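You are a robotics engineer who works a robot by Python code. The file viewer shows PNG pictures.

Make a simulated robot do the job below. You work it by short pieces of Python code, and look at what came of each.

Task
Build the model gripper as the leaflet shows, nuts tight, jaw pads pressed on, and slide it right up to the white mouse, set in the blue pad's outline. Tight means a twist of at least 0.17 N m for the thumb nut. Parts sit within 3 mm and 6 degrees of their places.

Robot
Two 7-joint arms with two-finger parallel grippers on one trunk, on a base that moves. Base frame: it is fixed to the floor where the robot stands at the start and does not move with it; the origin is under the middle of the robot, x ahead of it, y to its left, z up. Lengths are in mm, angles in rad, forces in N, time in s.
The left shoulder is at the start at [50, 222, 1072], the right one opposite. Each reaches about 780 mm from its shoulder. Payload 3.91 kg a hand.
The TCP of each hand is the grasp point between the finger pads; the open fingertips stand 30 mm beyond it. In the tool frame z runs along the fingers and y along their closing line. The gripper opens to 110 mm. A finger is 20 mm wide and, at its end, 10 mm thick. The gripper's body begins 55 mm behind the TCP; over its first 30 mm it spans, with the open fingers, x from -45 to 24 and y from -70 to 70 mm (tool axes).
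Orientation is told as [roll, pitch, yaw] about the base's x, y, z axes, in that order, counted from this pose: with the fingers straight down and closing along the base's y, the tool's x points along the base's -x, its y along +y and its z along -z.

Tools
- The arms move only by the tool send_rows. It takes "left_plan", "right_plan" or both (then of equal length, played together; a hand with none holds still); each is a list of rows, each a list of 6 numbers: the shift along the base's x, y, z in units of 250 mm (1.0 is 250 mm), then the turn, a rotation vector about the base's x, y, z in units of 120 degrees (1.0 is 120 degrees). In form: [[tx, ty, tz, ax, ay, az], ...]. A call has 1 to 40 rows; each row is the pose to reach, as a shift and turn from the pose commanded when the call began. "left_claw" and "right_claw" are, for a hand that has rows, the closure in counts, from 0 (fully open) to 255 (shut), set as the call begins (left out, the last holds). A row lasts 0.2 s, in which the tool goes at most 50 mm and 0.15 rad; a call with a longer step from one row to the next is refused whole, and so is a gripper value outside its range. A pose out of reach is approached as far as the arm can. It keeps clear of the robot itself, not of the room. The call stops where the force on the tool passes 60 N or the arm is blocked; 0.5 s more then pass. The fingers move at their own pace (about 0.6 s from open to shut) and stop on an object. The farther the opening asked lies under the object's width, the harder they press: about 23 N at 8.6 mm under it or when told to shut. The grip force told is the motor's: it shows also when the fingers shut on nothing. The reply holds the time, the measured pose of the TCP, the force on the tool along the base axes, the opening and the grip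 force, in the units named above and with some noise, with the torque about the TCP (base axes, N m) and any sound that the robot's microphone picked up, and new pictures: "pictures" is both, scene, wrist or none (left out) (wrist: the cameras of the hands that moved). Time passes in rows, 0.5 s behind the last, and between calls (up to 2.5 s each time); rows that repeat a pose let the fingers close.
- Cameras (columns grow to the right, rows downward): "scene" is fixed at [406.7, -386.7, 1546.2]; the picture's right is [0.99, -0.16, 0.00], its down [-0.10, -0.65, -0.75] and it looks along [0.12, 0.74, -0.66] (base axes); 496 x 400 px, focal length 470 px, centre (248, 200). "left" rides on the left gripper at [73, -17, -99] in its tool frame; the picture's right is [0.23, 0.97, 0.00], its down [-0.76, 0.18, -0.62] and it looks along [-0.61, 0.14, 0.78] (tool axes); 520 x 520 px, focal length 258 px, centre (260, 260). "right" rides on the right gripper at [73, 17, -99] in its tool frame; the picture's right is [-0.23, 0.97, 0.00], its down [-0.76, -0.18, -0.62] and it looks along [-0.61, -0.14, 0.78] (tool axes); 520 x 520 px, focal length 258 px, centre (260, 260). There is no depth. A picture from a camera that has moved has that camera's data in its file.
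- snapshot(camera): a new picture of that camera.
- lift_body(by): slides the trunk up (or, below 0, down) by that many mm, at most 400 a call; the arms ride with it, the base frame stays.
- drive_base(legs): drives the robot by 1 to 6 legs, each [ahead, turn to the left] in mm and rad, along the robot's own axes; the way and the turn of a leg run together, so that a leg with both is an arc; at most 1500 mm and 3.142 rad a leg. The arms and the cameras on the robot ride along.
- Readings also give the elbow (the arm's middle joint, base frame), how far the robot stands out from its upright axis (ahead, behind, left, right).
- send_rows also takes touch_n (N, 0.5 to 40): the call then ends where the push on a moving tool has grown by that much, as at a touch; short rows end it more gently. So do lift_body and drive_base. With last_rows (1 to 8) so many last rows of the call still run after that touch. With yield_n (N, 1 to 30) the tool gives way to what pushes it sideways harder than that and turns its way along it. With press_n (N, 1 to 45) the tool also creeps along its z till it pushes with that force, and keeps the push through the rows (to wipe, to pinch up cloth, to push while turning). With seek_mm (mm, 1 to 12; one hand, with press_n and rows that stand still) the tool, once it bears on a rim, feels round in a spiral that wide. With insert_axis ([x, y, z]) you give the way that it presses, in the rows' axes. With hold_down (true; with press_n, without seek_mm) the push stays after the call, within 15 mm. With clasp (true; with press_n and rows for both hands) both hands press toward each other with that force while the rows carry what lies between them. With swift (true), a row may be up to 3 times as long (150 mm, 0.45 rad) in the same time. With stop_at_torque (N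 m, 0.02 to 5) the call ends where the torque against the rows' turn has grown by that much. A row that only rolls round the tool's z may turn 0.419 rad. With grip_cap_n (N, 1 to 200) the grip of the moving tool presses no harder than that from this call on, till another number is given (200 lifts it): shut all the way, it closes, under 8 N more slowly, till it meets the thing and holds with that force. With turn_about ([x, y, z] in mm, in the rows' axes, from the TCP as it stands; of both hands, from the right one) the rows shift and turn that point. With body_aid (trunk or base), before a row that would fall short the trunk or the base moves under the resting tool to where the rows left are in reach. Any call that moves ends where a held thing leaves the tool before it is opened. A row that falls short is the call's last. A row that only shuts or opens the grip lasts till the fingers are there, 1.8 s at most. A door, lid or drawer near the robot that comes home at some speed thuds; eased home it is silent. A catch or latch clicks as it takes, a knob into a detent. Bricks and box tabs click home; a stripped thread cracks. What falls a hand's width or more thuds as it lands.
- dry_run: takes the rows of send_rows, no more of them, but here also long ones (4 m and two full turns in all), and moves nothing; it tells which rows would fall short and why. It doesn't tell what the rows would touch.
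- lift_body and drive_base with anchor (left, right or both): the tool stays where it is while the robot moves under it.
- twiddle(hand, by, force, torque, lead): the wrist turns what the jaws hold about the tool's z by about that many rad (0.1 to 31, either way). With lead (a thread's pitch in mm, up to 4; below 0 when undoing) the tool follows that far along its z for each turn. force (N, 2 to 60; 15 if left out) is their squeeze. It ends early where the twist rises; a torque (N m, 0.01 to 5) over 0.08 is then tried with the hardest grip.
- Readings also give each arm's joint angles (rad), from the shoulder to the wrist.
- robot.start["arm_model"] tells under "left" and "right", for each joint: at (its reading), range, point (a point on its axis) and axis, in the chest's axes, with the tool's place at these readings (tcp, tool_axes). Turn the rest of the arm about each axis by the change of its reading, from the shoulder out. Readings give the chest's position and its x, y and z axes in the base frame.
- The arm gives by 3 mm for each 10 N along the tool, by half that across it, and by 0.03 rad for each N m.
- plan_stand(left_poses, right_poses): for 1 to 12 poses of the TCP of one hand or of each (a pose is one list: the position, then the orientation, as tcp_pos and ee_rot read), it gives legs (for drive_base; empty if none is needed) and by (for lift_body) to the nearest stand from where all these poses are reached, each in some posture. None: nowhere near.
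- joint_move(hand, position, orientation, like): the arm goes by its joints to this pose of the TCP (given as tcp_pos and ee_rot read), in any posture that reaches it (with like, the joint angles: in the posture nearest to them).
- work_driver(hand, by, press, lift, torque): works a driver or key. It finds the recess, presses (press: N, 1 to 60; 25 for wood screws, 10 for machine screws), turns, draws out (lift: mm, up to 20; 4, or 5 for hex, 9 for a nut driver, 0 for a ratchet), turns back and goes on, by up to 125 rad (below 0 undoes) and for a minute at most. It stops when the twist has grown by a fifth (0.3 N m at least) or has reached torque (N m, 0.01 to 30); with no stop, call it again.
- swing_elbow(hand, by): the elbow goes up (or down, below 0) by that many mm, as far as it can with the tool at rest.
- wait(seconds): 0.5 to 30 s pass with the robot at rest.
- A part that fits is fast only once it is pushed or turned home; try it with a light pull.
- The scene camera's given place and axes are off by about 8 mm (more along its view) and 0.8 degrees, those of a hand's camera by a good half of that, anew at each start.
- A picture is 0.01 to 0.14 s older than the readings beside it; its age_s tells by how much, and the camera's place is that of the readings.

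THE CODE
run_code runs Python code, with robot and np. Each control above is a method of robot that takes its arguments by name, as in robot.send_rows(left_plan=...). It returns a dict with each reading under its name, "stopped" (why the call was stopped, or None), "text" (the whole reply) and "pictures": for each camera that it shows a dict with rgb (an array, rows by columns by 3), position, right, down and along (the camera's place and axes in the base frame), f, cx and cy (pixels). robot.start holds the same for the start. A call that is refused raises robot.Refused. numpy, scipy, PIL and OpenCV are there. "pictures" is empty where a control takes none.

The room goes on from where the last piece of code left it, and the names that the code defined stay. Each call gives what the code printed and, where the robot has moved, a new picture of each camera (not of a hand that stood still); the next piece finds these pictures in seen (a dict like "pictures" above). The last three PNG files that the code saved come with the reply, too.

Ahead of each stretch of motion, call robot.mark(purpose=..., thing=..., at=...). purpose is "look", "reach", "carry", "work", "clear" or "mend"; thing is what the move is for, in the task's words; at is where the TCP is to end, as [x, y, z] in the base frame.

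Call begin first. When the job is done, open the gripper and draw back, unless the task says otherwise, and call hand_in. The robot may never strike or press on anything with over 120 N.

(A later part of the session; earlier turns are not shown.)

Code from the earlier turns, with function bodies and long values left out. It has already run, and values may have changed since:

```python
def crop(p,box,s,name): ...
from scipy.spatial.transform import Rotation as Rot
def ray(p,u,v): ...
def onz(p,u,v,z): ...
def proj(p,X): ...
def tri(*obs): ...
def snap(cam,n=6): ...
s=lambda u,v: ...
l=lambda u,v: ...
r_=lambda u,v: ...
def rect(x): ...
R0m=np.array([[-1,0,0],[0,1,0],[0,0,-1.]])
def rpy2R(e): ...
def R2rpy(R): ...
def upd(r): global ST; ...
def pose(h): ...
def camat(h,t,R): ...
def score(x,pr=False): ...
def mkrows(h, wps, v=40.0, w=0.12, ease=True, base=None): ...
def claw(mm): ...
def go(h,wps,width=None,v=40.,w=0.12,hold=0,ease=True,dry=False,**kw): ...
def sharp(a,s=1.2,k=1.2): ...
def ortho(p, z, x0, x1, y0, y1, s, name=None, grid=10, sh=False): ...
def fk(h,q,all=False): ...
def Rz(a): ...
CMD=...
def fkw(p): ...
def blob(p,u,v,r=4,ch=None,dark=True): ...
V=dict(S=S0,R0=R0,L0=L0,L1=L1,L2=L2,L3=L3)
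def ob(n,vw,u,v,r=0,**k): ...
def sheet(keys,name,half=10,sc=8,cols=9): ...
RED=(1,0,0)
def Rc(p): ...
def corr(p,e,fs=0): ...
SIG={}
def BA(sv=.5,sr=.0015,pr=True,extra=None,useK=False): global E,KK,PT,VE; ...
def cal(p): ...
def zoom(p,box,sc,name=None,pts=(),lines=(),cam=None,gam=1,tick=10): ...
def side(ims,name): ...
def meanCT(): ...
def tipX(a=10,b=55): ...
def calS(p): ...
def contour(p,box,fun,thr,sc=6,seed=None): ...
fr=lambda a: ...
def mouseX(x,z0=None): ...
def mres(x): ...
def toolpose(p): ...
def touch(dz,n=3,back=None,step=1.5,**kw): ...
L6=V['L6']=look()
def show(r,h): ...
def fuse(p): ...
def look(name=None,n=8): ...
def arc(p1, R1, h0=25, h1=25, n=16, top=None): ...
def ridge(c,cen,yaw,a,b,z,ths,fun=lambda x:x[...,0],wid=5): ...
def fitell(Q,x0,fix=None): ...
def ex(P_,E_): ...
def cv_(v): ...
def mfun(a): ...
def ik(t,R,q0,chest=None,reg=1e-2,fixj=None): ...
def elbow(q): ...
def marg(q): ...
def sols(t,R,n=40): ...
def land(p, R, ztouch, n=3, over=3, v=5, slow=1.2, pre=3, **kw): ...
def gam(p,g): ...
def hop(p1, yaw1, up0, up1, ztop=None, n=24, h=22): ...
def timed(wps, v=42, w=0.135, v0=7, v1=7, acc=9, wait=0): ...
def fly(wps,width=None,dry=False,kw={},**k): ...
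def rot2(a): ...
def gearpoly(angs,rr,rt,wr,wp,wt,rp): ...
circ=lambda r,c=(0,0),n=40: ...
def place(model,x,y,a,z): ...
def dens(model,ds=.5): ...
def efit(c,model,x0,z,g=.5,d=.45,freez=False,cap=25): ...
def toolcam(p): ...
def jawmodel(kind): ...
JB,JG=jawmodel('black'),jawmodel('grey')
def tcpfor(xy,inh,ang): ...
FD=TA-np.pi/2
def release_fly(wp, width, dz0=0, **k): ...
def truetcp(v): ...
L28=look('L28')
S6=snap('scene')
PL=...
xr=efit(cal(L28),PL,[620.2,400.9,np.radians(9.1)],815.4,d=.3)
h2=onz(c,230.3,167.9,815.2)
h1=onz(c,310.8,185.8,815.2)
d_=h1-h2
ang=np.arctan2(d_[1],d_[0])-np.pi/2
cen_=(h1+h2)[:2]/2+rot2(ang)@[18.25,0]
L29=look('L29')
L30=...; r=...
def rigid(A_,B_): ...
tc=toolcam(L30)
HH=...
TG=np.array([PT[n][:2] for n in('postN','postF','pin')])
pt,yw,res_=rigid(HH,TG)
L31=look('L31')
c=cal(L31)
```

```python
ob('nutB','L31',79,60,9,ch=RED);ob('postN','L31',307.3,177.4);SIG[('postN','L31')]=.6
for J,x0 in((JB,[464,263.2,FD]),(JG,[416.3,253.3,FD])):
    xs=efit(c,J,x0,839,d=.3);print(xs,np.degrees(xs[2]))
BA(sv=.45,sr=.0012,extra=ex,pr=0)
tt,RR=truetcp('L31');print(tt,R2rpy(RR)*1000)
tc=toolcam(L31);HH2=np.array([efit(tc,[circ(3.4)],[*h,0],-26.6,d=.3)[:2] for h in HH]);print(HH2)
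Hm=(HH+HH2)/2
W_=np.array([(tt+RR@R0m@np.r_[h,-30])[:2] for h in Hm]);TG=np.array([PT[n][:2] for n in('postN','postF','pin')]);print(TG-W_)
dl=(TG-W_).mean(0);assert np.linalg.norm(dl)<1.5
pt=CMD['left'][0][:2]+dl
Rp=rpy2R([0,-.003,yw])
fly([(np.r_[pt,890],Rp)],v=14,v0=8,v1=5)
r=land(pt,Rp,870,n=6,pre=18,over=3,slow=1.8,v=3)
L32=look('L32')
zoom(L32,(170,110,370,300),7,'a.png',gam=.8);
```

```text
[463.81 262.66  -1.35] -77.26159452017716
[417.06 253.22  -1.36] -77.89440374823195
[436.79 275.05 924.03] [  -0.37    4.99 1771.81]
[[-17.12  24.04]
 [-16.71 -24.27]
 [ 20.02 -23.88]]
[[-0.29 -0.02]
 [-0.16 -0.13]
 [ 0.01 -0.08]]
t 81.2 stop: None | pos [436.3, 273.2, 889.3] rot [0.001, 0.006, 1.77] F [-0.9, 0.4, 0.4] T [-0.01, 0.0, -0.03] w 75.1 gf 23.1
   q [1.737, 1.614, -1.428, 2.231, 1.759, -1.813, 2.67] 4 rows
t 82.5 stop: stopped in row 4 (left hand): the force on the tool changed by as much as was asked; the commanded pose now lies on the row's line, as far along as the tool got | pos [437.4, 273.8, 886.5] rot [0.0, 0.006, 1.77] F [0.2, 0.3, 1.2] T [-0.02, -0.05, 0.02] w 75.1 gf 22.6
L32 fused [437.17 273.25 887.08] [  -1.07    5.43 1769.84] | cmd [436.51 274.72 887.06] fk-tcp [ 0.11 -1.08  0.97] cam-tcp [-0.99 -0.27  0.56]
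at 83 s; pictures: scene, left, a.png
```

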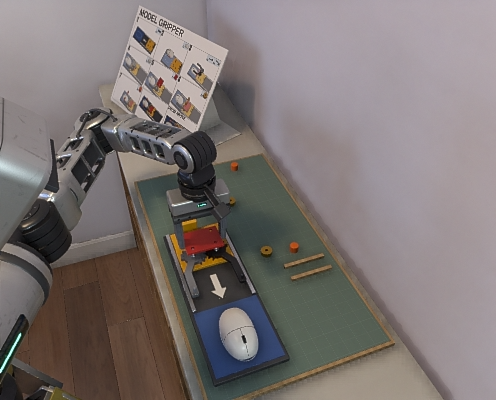

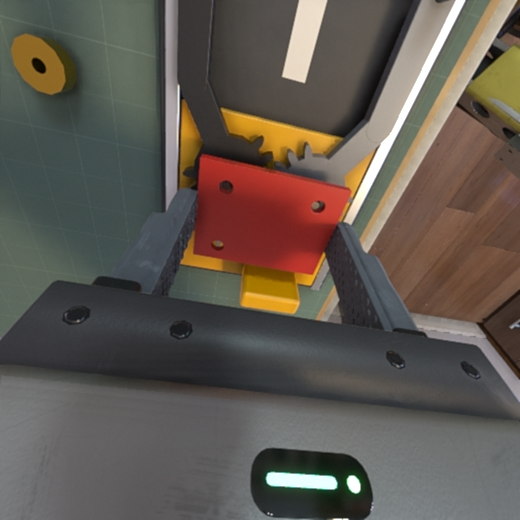

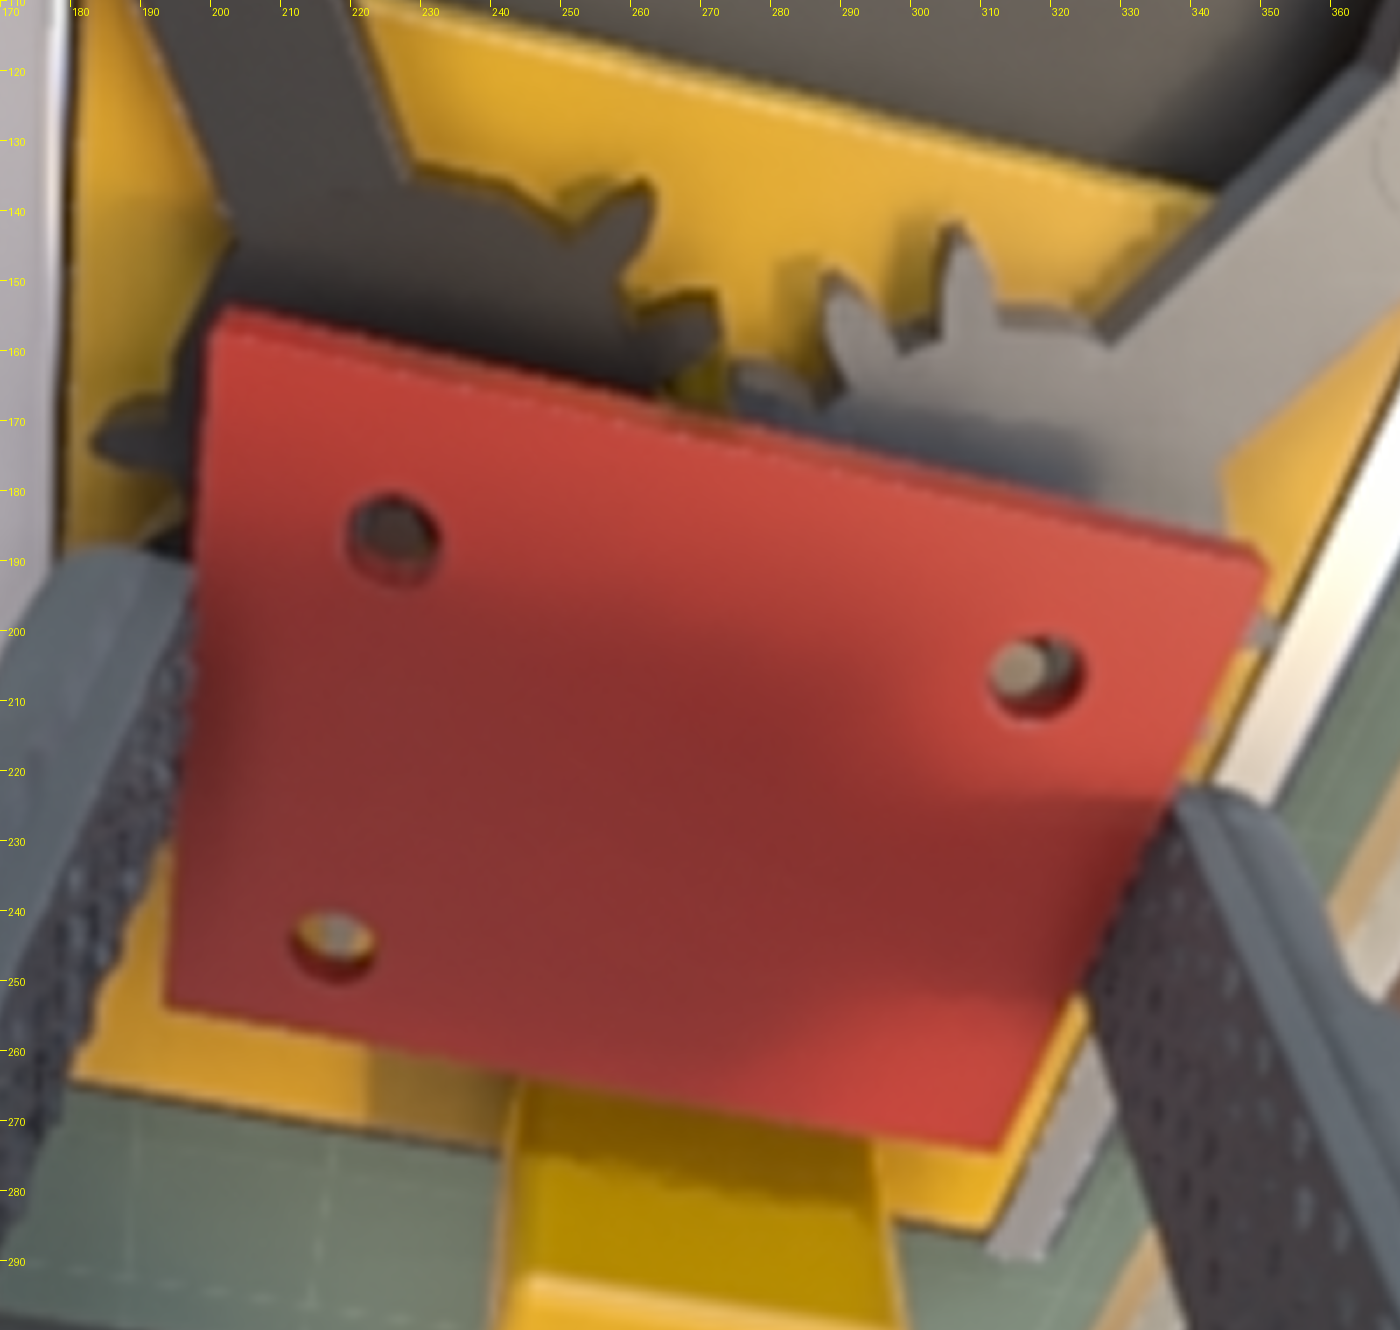

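```python
tc=toolcam(L32)
HH3=np.array([efit(tc,[circ(3.4)],[*h,0],-26.6,d=.3)[:2] for h in HH]);print(HH3)
pn=efit(tc,[circ(2.2)],[*onz(tc,315.2,205.4,-30.7)[:2],0],-30.7,d=.25)[:2];pf=onz(tc,226.2,185.8,-30.7)[:2]
print(pn,pf,rot2(yw)@(pn-HH3[0]),rot2(yw)@(pf-HH3[1]))
side([zoom(L32,(u-14,v-14,u+14,v+14),22,lines=place([circ(3.4)],*h,0,-26.6)+place([circ(2.2)],*p_,0,-30.7)+place([circ(3.4)],*h,0,-30.6),cam=tc,gam=.6) for (u,v),h,p_ in (((226,186),HH3[1],pf),((317,206),HH3[0],pn))],'a.png')
for J,x0 in((JB,[464,263.2,FD]),(JG,[416.3,253.3,FD])):
    xs=efit(cal(L32),J,x0,839,d=.3);print(xs,np.degrees(xs[2]))
```

```text
[[-17.04  24.36]
 [-16.72 -24.23]
 [ 19.69 -24.  ]]
[-15.64  23.87] [-15.78 -24.53] [0.2  1.46] [0.11 0.98]
[463.99 262.02  -1.35] -77.45780228535149
[416.79 252.73  -1.35] -77.57409426497843
at 83 s; pictures: a.png
```

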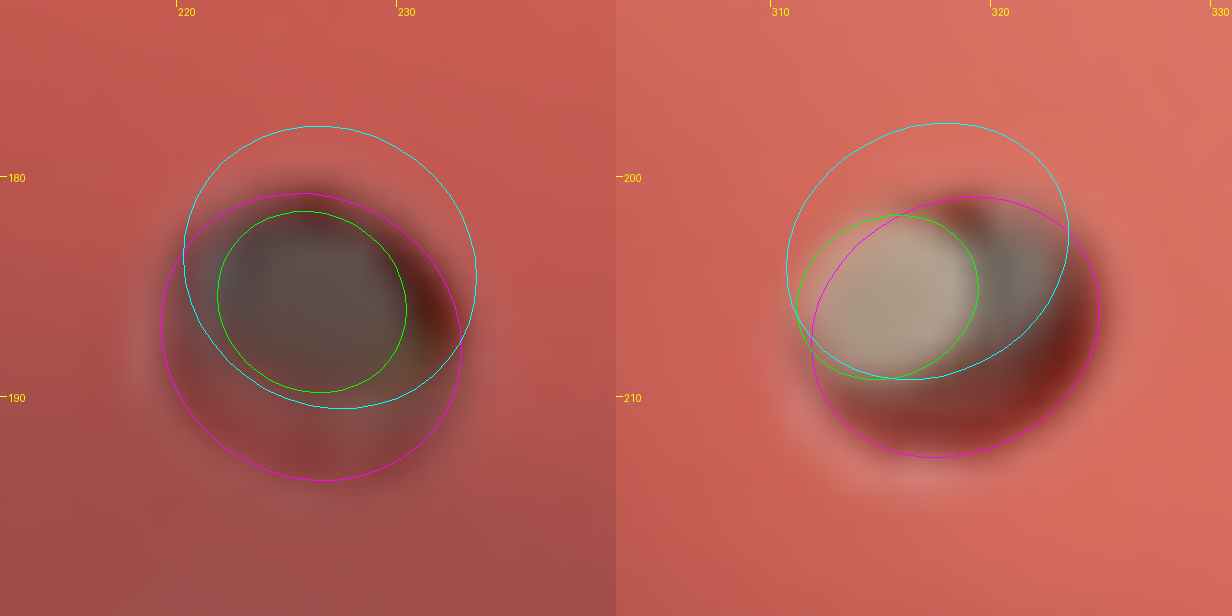

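```python
def relrows(pts): return [[p[0]/250,p[1]/250,p[2]/250,0,0,(p[3] if len(p)>3 else 0)/np.radians(120)] for p in pts]
def rel(pts,**kw):
    t0,R0_=CMD['left'];r=upd(robot.send_rows(left_plan=relrows(pts),**kw));show(r,'left');p=pts[-1]
    z=fk('left',r['left_joint angles'])[0][2]*.6+r['chest position'][2]*.6+.4*r['left_tcp_pos'][2]
    CMD['left']=(np.r_[t0[:2]+p[:2],z if r['stopped'] or 'press_n' in kw else t0[2]+p[2]],Rot.from_euler('z',p[3] if len(p)>3 else 0).as_matrix()@R0_);return r
r=rel([(.2,1.4,.4)]+[(.2,1.4,-z) for z in (.6,1.8,3.5,5.5,7,8.5,10,12,14,15.5,17,18.5,20)],touch_n=6)
L33=look('L33')
zoom(L33,(170,110,370,300),7,'a.png',gam=.8);
```

```text
t 85.9 stop: stopped in row 14 (left hand): the force on the tool changed by as much as was asked; the commanded pose now lies on the row's line, as far along as the tool got | pos [437.0, 275.6, 870.9] rot [0.001, 0.006, 1.77] F [0.4, -0.5, 1.0] T [0.0, -0.02, 0.02] w 75.1 gf 23.3
L33 fused [436.97 275.34 871.26] [   0.39    5.13 1770.1 ] | cmd [436.71 276.12 870.93] fk-tcp [ 0.22 -1.01  0.04] cam-tcp [-0.43  0.67  1.23]
at 86 s; pictures: scene, left, a.png
```

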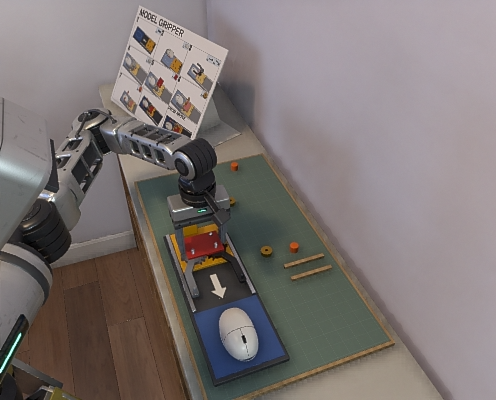

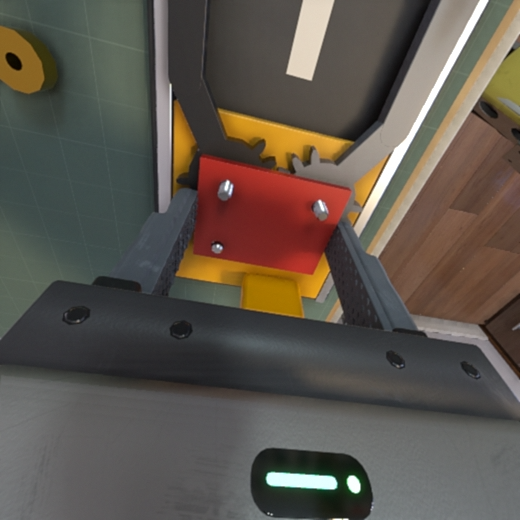

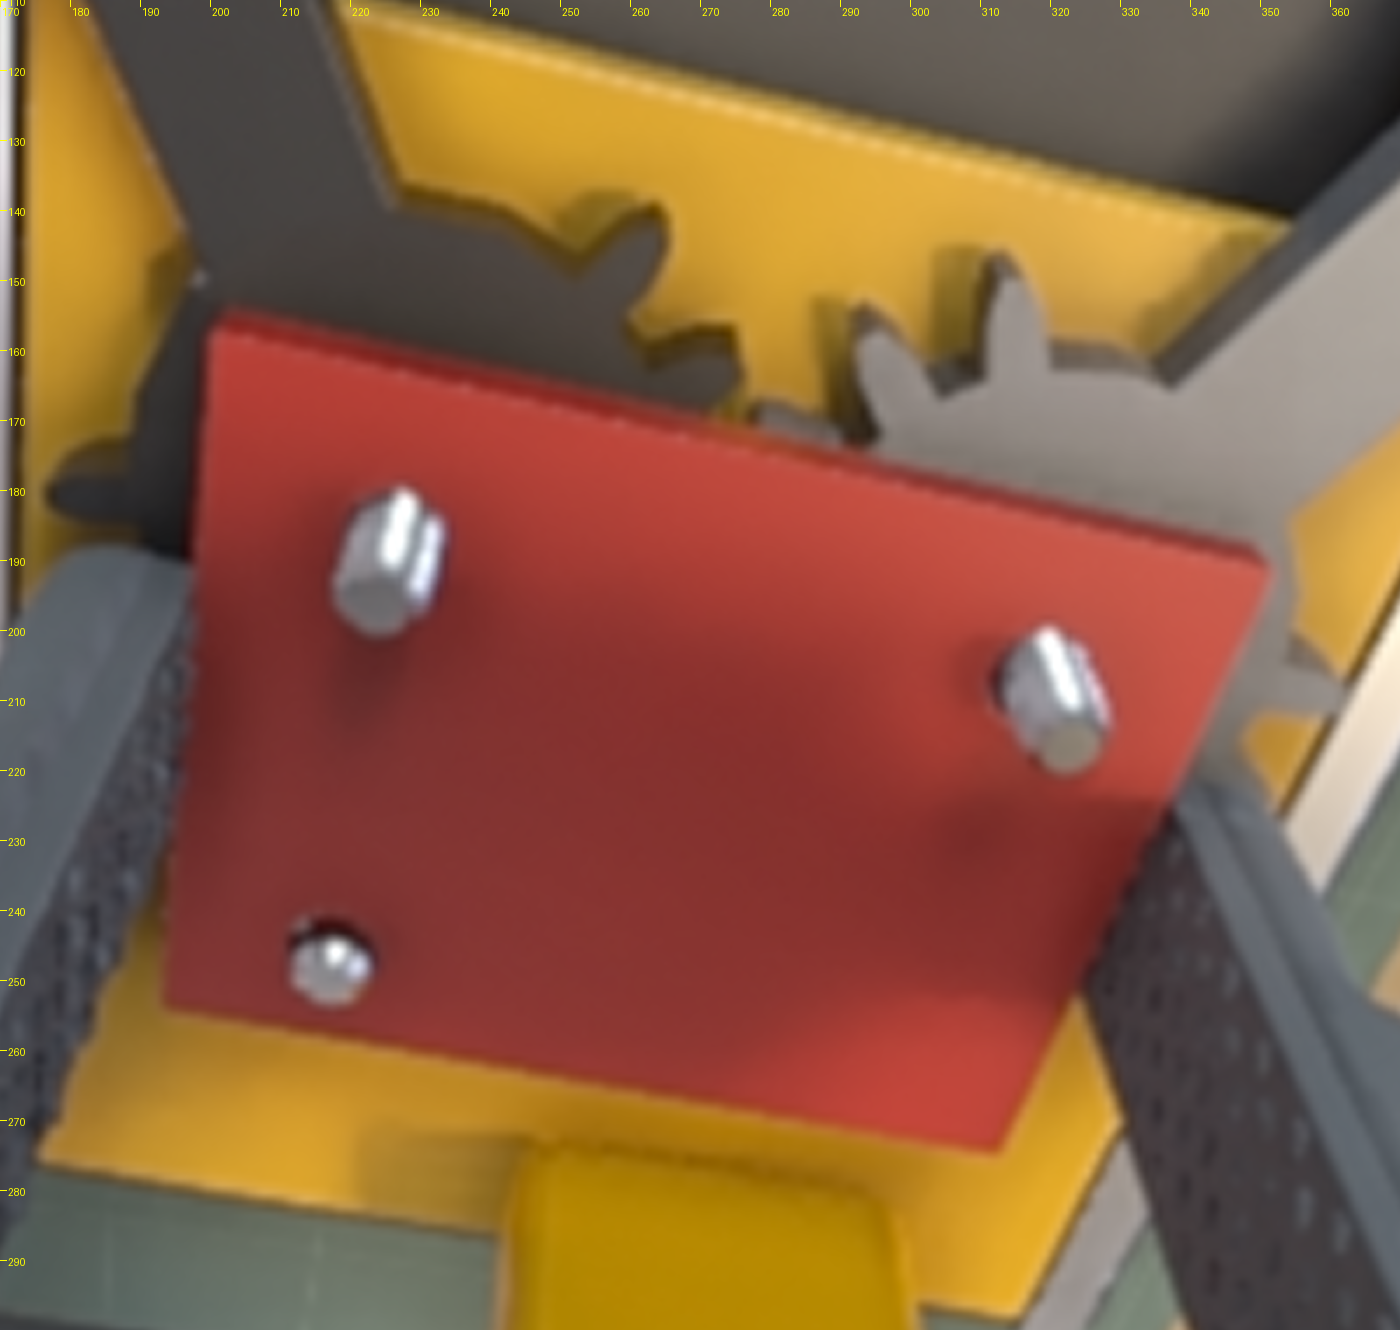

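```python
NUT=[circ(12.1,n=12),circ(3.0)]
def nutfit(c,xy,z):
    best=[]
    for a in np.radians([0,10,20]):
        best.append(efit(c,NUT,[xy[0],xy[1],a],z,d=.3))
    return np.array(best)
for v,n in(('L32','nutB'),('L31','nutB'),('L6','nutA'),('L4','nutA')):
    b=nutfit(cal(V[v]),PT[n],824.4);print(v,n,b[:,:2].mean(0),np.degrees(b[:,2])%30)
b=nutfit(cal(L32),PT['nutB'],824.4)[1];b2=nutfit(cal(L6),PT['nutA'],824.4)[1]
side([zoom(L32,(0,20,90,110),8,lines=place(NUT,*b,824.4),cam=cal(L32)),zoom(L6,(90,75,180,165),8,lines=place(NUT,*b2,824.4),cam=cal(L6))],'b.png')
an=np.degrees(b[2])+15;ynb=an+30*np.round((88-an)/30);print(ynb)
robot.mark(purpose='reach',thing='first thumb nut',at=[568.6,256.8,844.5])
release_fly(hop([568.6,256.8,864],np.radians(ynb),893,875,ztop=905),84)
L34=look('L34');S7=snap('scene')
zn=824.4-L34['T'][0][2];hn=nutfit(toolcam(L34),[0,0],zn);print(hn[:,:2],np.degrees(hn[:,2])%30)
side([zoom(L34,(220,170,310,260),8,lines=place(NUT,*hn[1],zn),cam=toolcam(L34)),zoom(S7,(160,210,270,320),7)],'a.png')
```

```text
L32 nutB [568.48 256.48] [22.64 22.83 22.83]
L31 nutB [568.61 256.68] [22.38 22.35 22.41]
L6 nutA [514.32 425.21] [13.59 13.59 13.6 ]
L4 nutA [514.19 425.04] [13.24 13.24 13.25]
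97.82747572423689
t 88.8 stop: None | pos [567.7, 255.9, 865.8] rot [0.001, 0.003, 1.705] F [0.3, 0.6, -0.3] T [0.03, 0.02, 0.01] w 83.7 gf 0.0
   q [1.635, 1.255, -1.477, 1.724, 1.618, -1.719, 2.442] 11 rows
L34 fused [568.17 255.76 865.31] [   0.95    3.07 1705.14] | cmd [568.6 256.8 864. ] fk-tcp [ 1.28 -0.95 -0.79] cam-tcp [-0.34  0.97 -0.5 ]
[[ 0.93 -0.59]
 [ 0.93 -0.58]
 [ 0.93 -0.57]] [14.88 14.94 15.09]
at 89 s; pictures: scene, left, b.png, a.png
```

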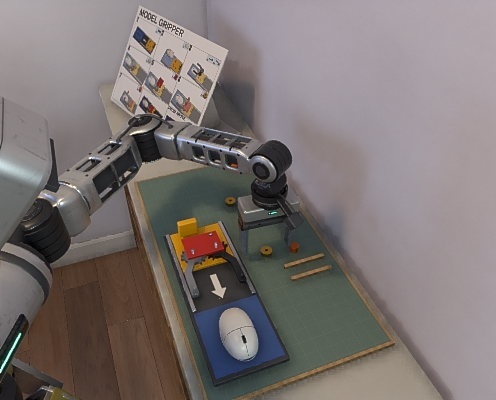

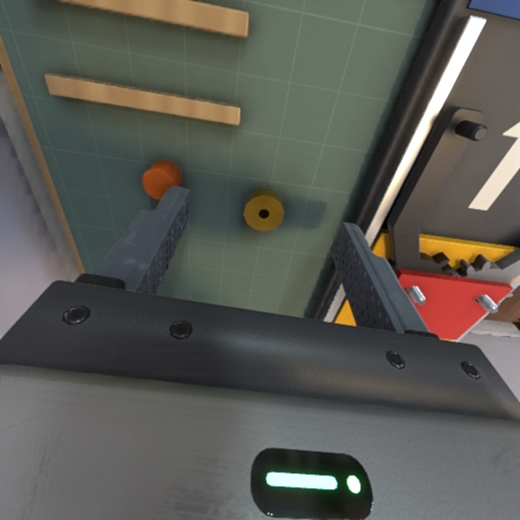

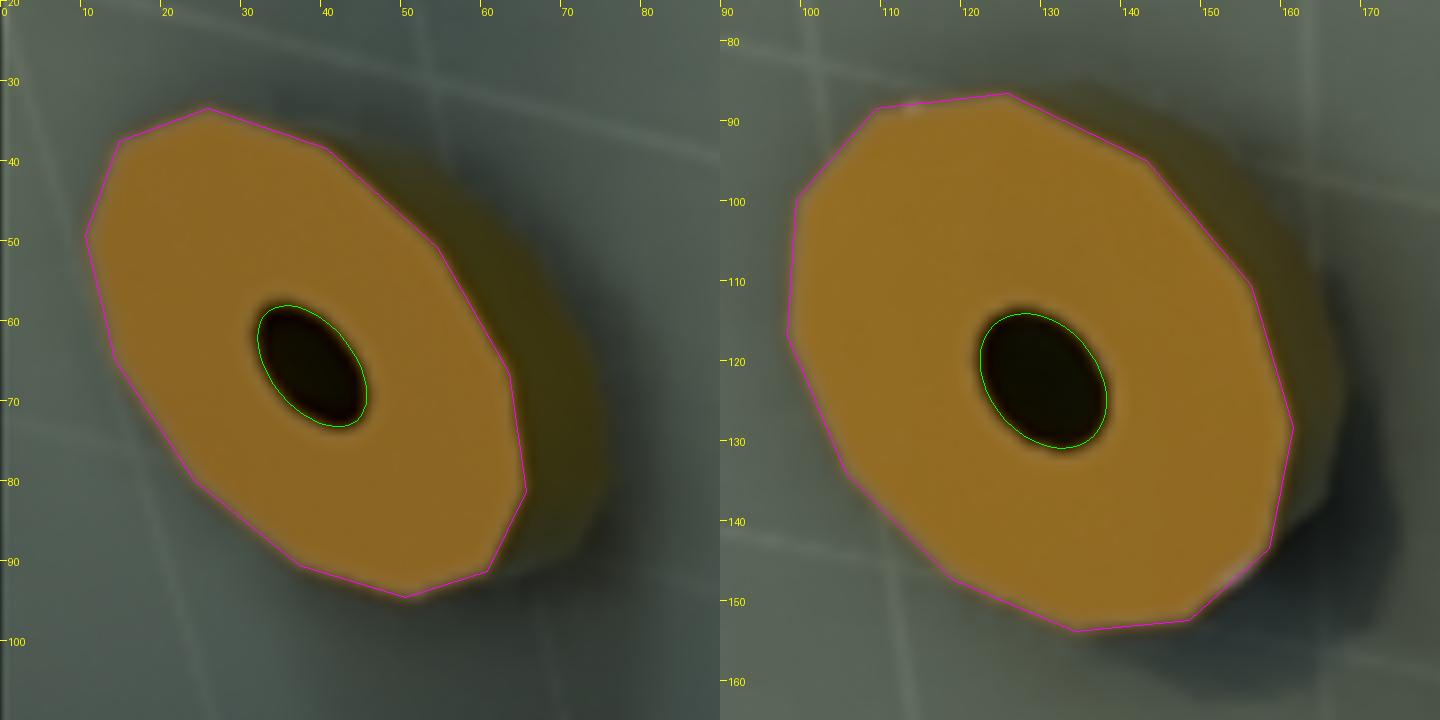

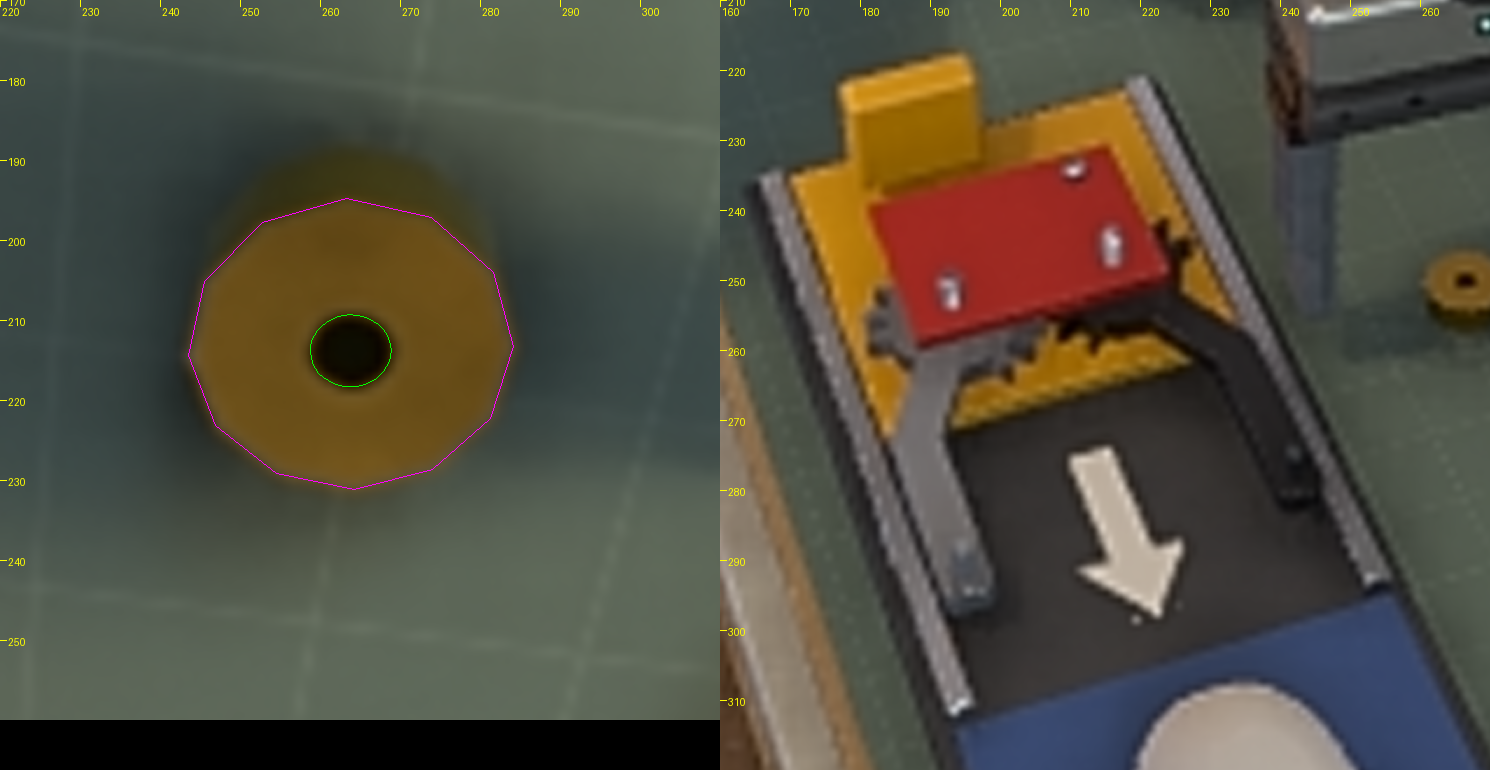

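```python
CMD['left']=(L34['T'][0].copy(),CMD['left'][1])
pt=L34['T'][0][:2]+rot2(np.radians(ynb))@hn[1,:2]
fly([(np.r_[pt,844.3],Rz(np.radians(ynb)))],width=33,v=6,v0=5,v1=3)
L35=look('L35')
r=go('left',[CMD['left']],width=12,hold=1)
L36=look('L36')
zn=824.4-(L36['T'][0][2]+L35['T'][0][2])/2
for p in (L35,L36):
    hn=efit(toolcam(p),NUT,[0,0,np.radians(15)],zn,d=.3);print(hn,np.degrees(hn[2]),zn)
zoom(L36,(215,190,315,280),9,'a.png',lines=place(NUT,*hn,zn),cam=toolcam(L36));
```

```text
t 90.2 stop: None | pos [568.6, 257.4, 843.3] rot [0.001, 0.003, 1.705] F [0.0, -0.5, -0.8] T [0.05, -0.02, 0.01] w 32.7 gf 0.1
   q [1.588, 1.265, -1.491, 1.731, 1.595, -1.665, 2.435] 5 rows
L35 fused [568.97 257.24 843.1 ] [   1.73    2.89 1705.36] | cmd [568.62 256.75 844.3 ] fk-tcp [ 0.61 -0.56 -0.23] cam-tcp [ 0.37  0.32 -0.35]
t 90.9 stop: None | pos [568.6, 257.4, 843.1] rot [0.001, 0.003, 1.705] F [-0.4, 0.5, -0.4] T [0.01, 0.0, 0.04] w 22.4 gf 22.8
   extra {'left_mean force': [-0.04, 0.22, -0.17], 'right_mean force': [0.01, 0.1, 0.25]}
L36 fused [568.97 257.27 843.01] [   1.73    2.91 1705.36] | cmd [568.62 256.75 844.3 ] fk-tcp [ 0.61 -0.56 -0.03] cam-tcp [ 0.37  0.41 -0.26]
[-0.82  0.27  0.27] 15.597676138467378 -18.655726669291653
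[-0.73  0.13  0.27] 15.239515082469241 -18.655726669291653
at 91 s; pictures: scene, left, a.png
```

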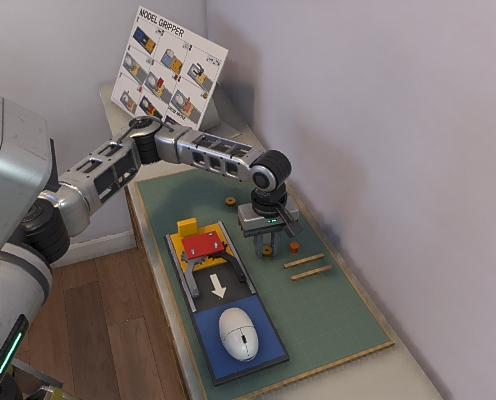

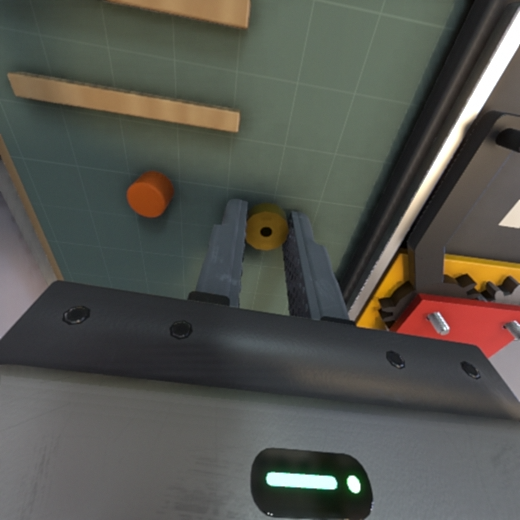

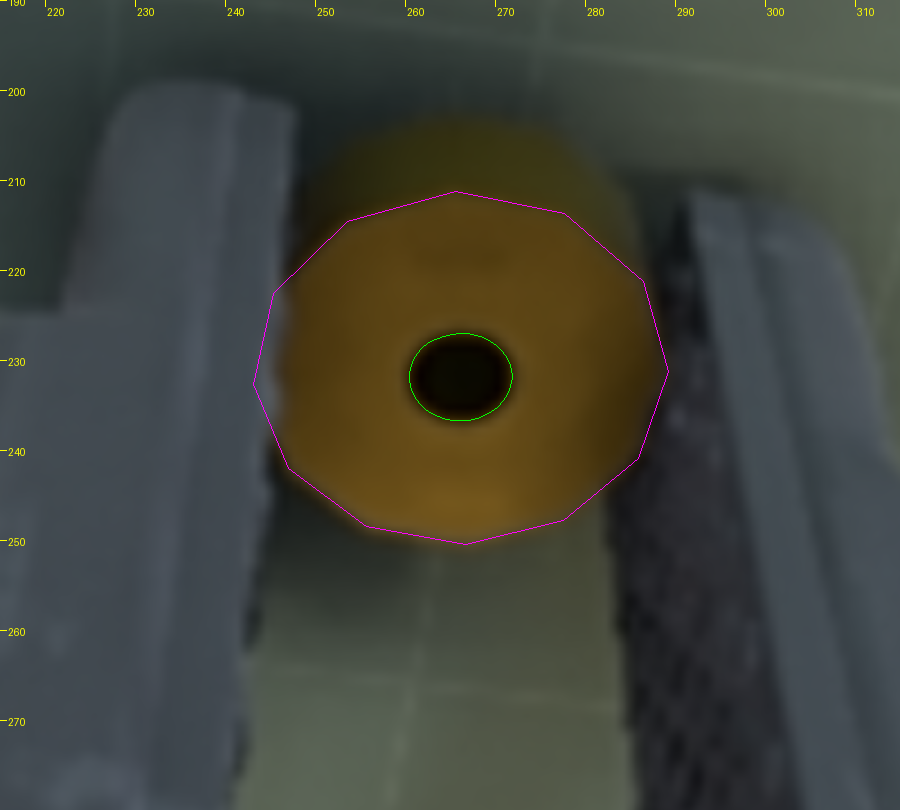

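```python
yw=np.radians(ynb)
pt=PT['postF'][:2]-rot2(yw)@hn[:2];print(pt)
robot.mark(purpose='carry',thing='first thumb nut',at=[float(pt[0]),float(pt[1]),887])
fly(hop(np.r_[pt,894],yw,858,902,ztop=915),v0=7,v1=4)
L37=look('L37');c=cal(L37)
zoom(L37,(200,170,400,310),7,'a.png',pts=[PT['postF'],PT['pin'],PT['postN']],cam=c,gam=.8);
```

```text
[463.86 264.01]
t 93.0 stop: None | pos [465.0, 264.1, 893.5] rot [0.001, 0.001, 1.705] F [-0.7, 0.5, 0.2] T [0.01, 0.01, 0.0] w 22.4 gf 23.2
   q [1.663, 1.517, -1.367, 2.133, 1.74, -1.819, 2.606] 9 rows
L37 fused [464.27 264.3  893.21] [   2.41    1.26 1705.68] | cmd [463.86 264.01 894.  ] fk-tcp [-0.61  0.19 -0.63] cam-tcp [-1.63  0.41 -0.07]
at 93 s; pictures: scene, left, a.png
```

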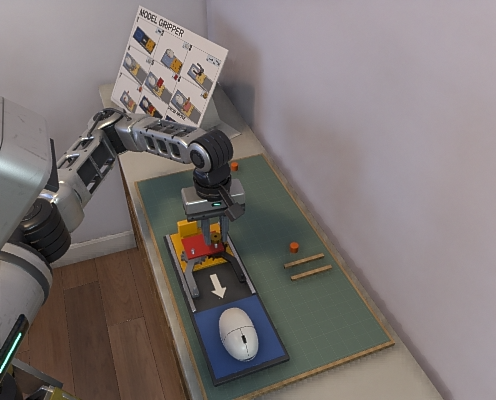

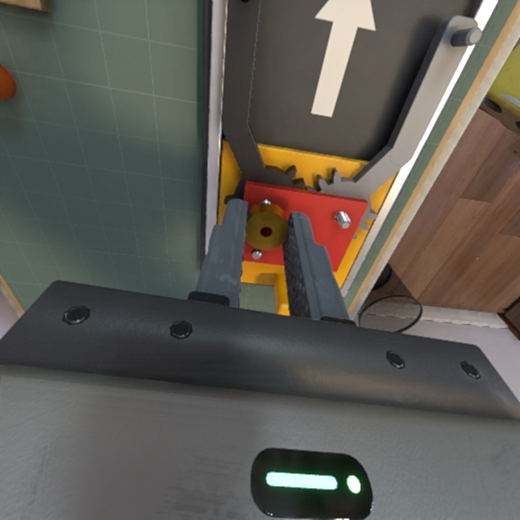

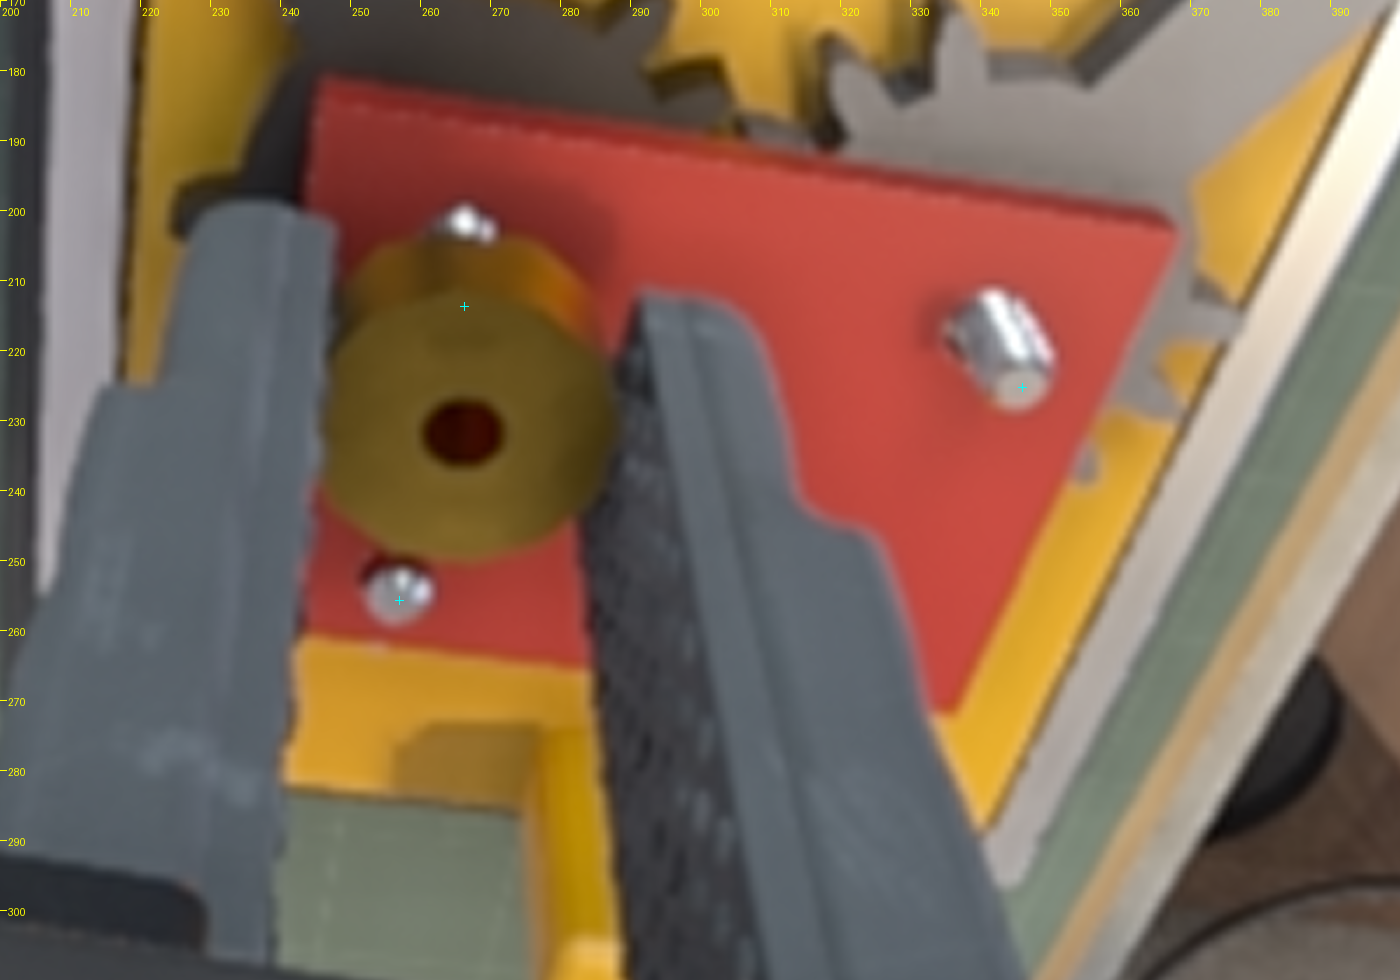

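```python
r=rel([(0,-.2,-z) for z in (1.5,3,4.3,5.5,6.5,7.5,8.5,9.5,10.5,11.5,12.5)],touch_n=5)
L38=look('L38');c=cal(L38)
hn2=efit(toolcam(L38),NUT,hn,zn,d=.3);print(hn2)
zoom(L38,(200,170,400,310),7,'a.png',pts=[PT['postF'],PT['pin'],PT['postN']],cam=c,gam=.8);
```

```text
t 96.1 stop: stopped in row 11 (left hand): the force on the tool changed by as much as was asked; the commanded pose now lies on the row's line, as far along as the tool got | pos [464.0, 264.1, 880.6] rot [0.003, 0.003, 1.705] F [-0.1, 0.2, -0.6] T [0.01, 0.04, 0.0] w 22.4 gf 22.8
L38 fused [464.49 263.56 880.44] [   2.86    2.69 1703.77] | cmd [463.86 263.81 880.42] fk-tcp [ 0.76 -1.18 -0.3 ] cam-tcp [ 0.54 -0.06 -0.09]
[-0.81  0.14  0.22]
at 96 s; pictures: scene, left, a.png
```

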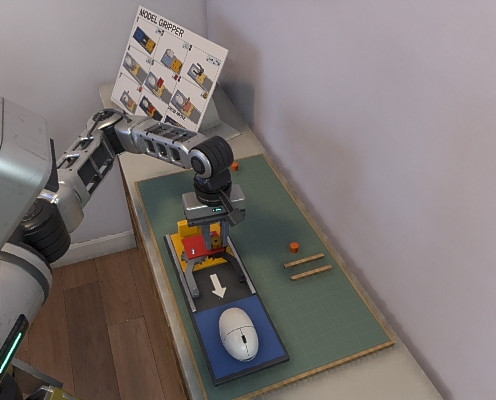

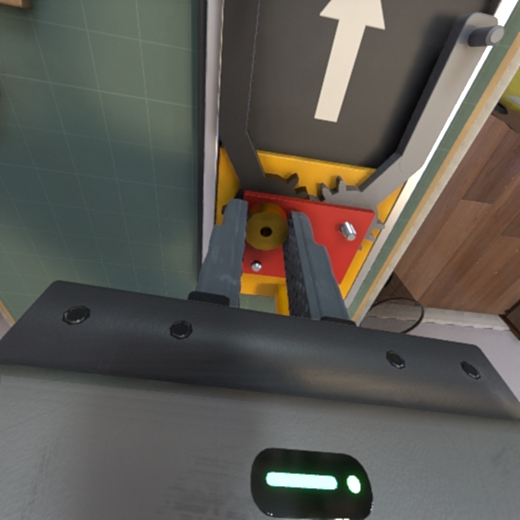

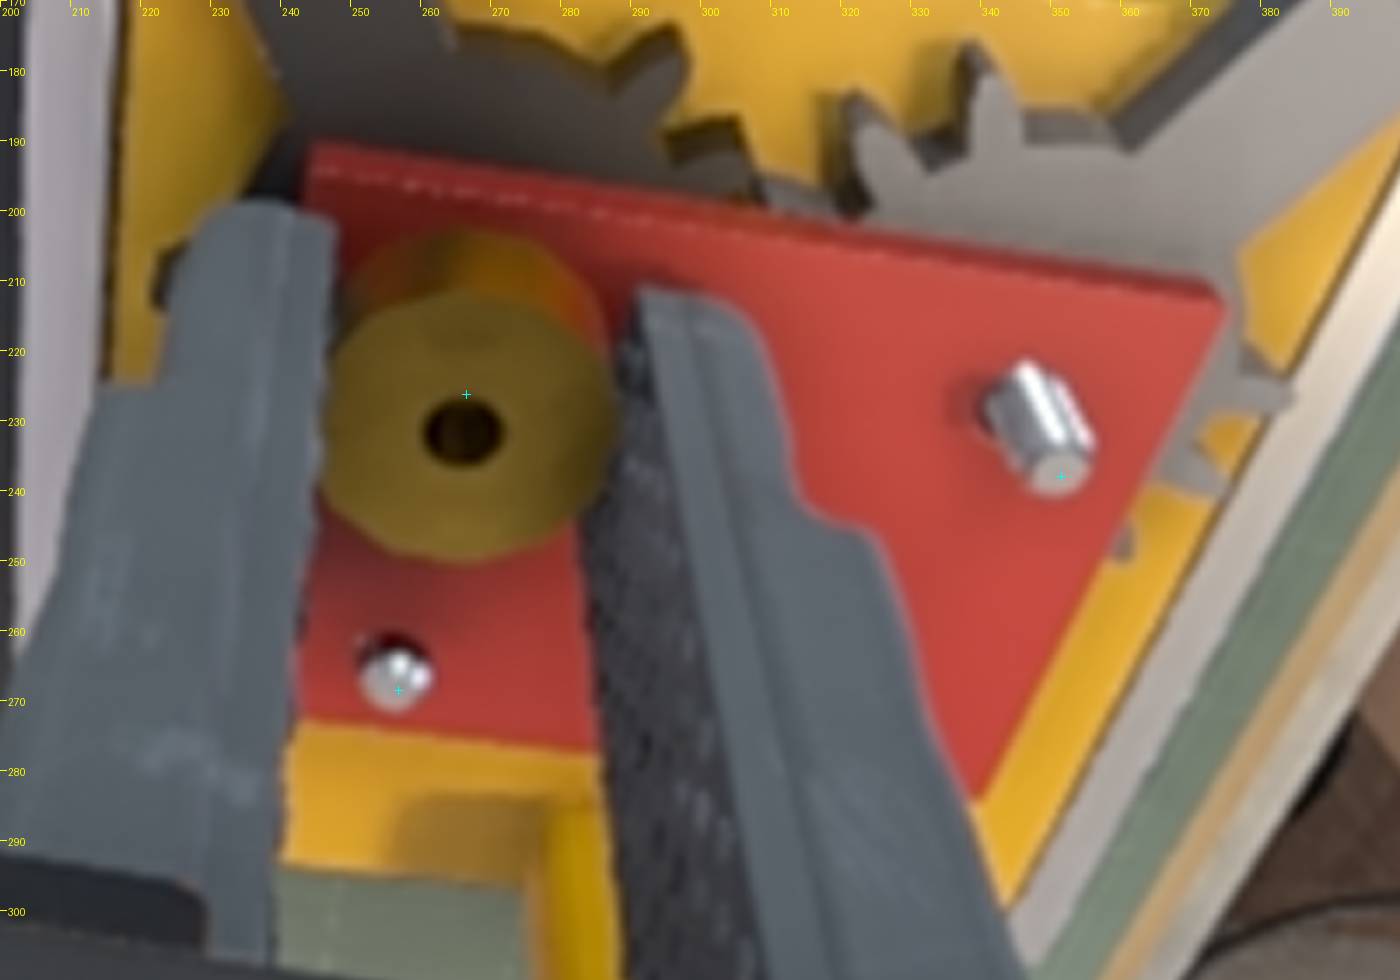

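```python
robot.mark(purpose='work',thing='first thumb nut',at=[464,263.5,876])
r=upd(robot.twiddle(hand='left',by=31,force=15,torque=0.25,lead=1.0));show(r,'left');print(r['left_joint angles'])
CMD['left']=pose('left')
L39=look('L39');c=cal(L39);CMD['left']=L39['T']
zoom(L39,(160,130,400,310),6,'a.png',pts=[PT['postF'],PT['pin'],PT['postN']],cam=c,gam=.8);
```

```text
t 138.2 stop: the twist at the wrist rose to the torque asked for | pos [465.0, 262.4, 876.6] rot [-0.004, 0.001, -1.534] F [-0.4, -0.2, -0.1] T [0.01, -0.01, -0.01] w 36.1 gf 0.1
   extra {'left_mean force': [-0.03, -0.22, -0.12], 'right_mean force': [0.16, 0.13, -0.07], 'fingers rolled': 18.902, 'strokes': 8}
[0.75, 1.464, -0.464, 2.147, 1.669, -1.857, -0.621]
L39 fused [464.53 261.92 876.97] [   -4.01     0.39 -1535.18] | cmd [465.  262.4 876.6] fk-tcp [ 0.04 -1.36  0.58] cam-tcp [-1.73  0.41  0.41]
at 138 s; pictures: scene, left, a.png
```

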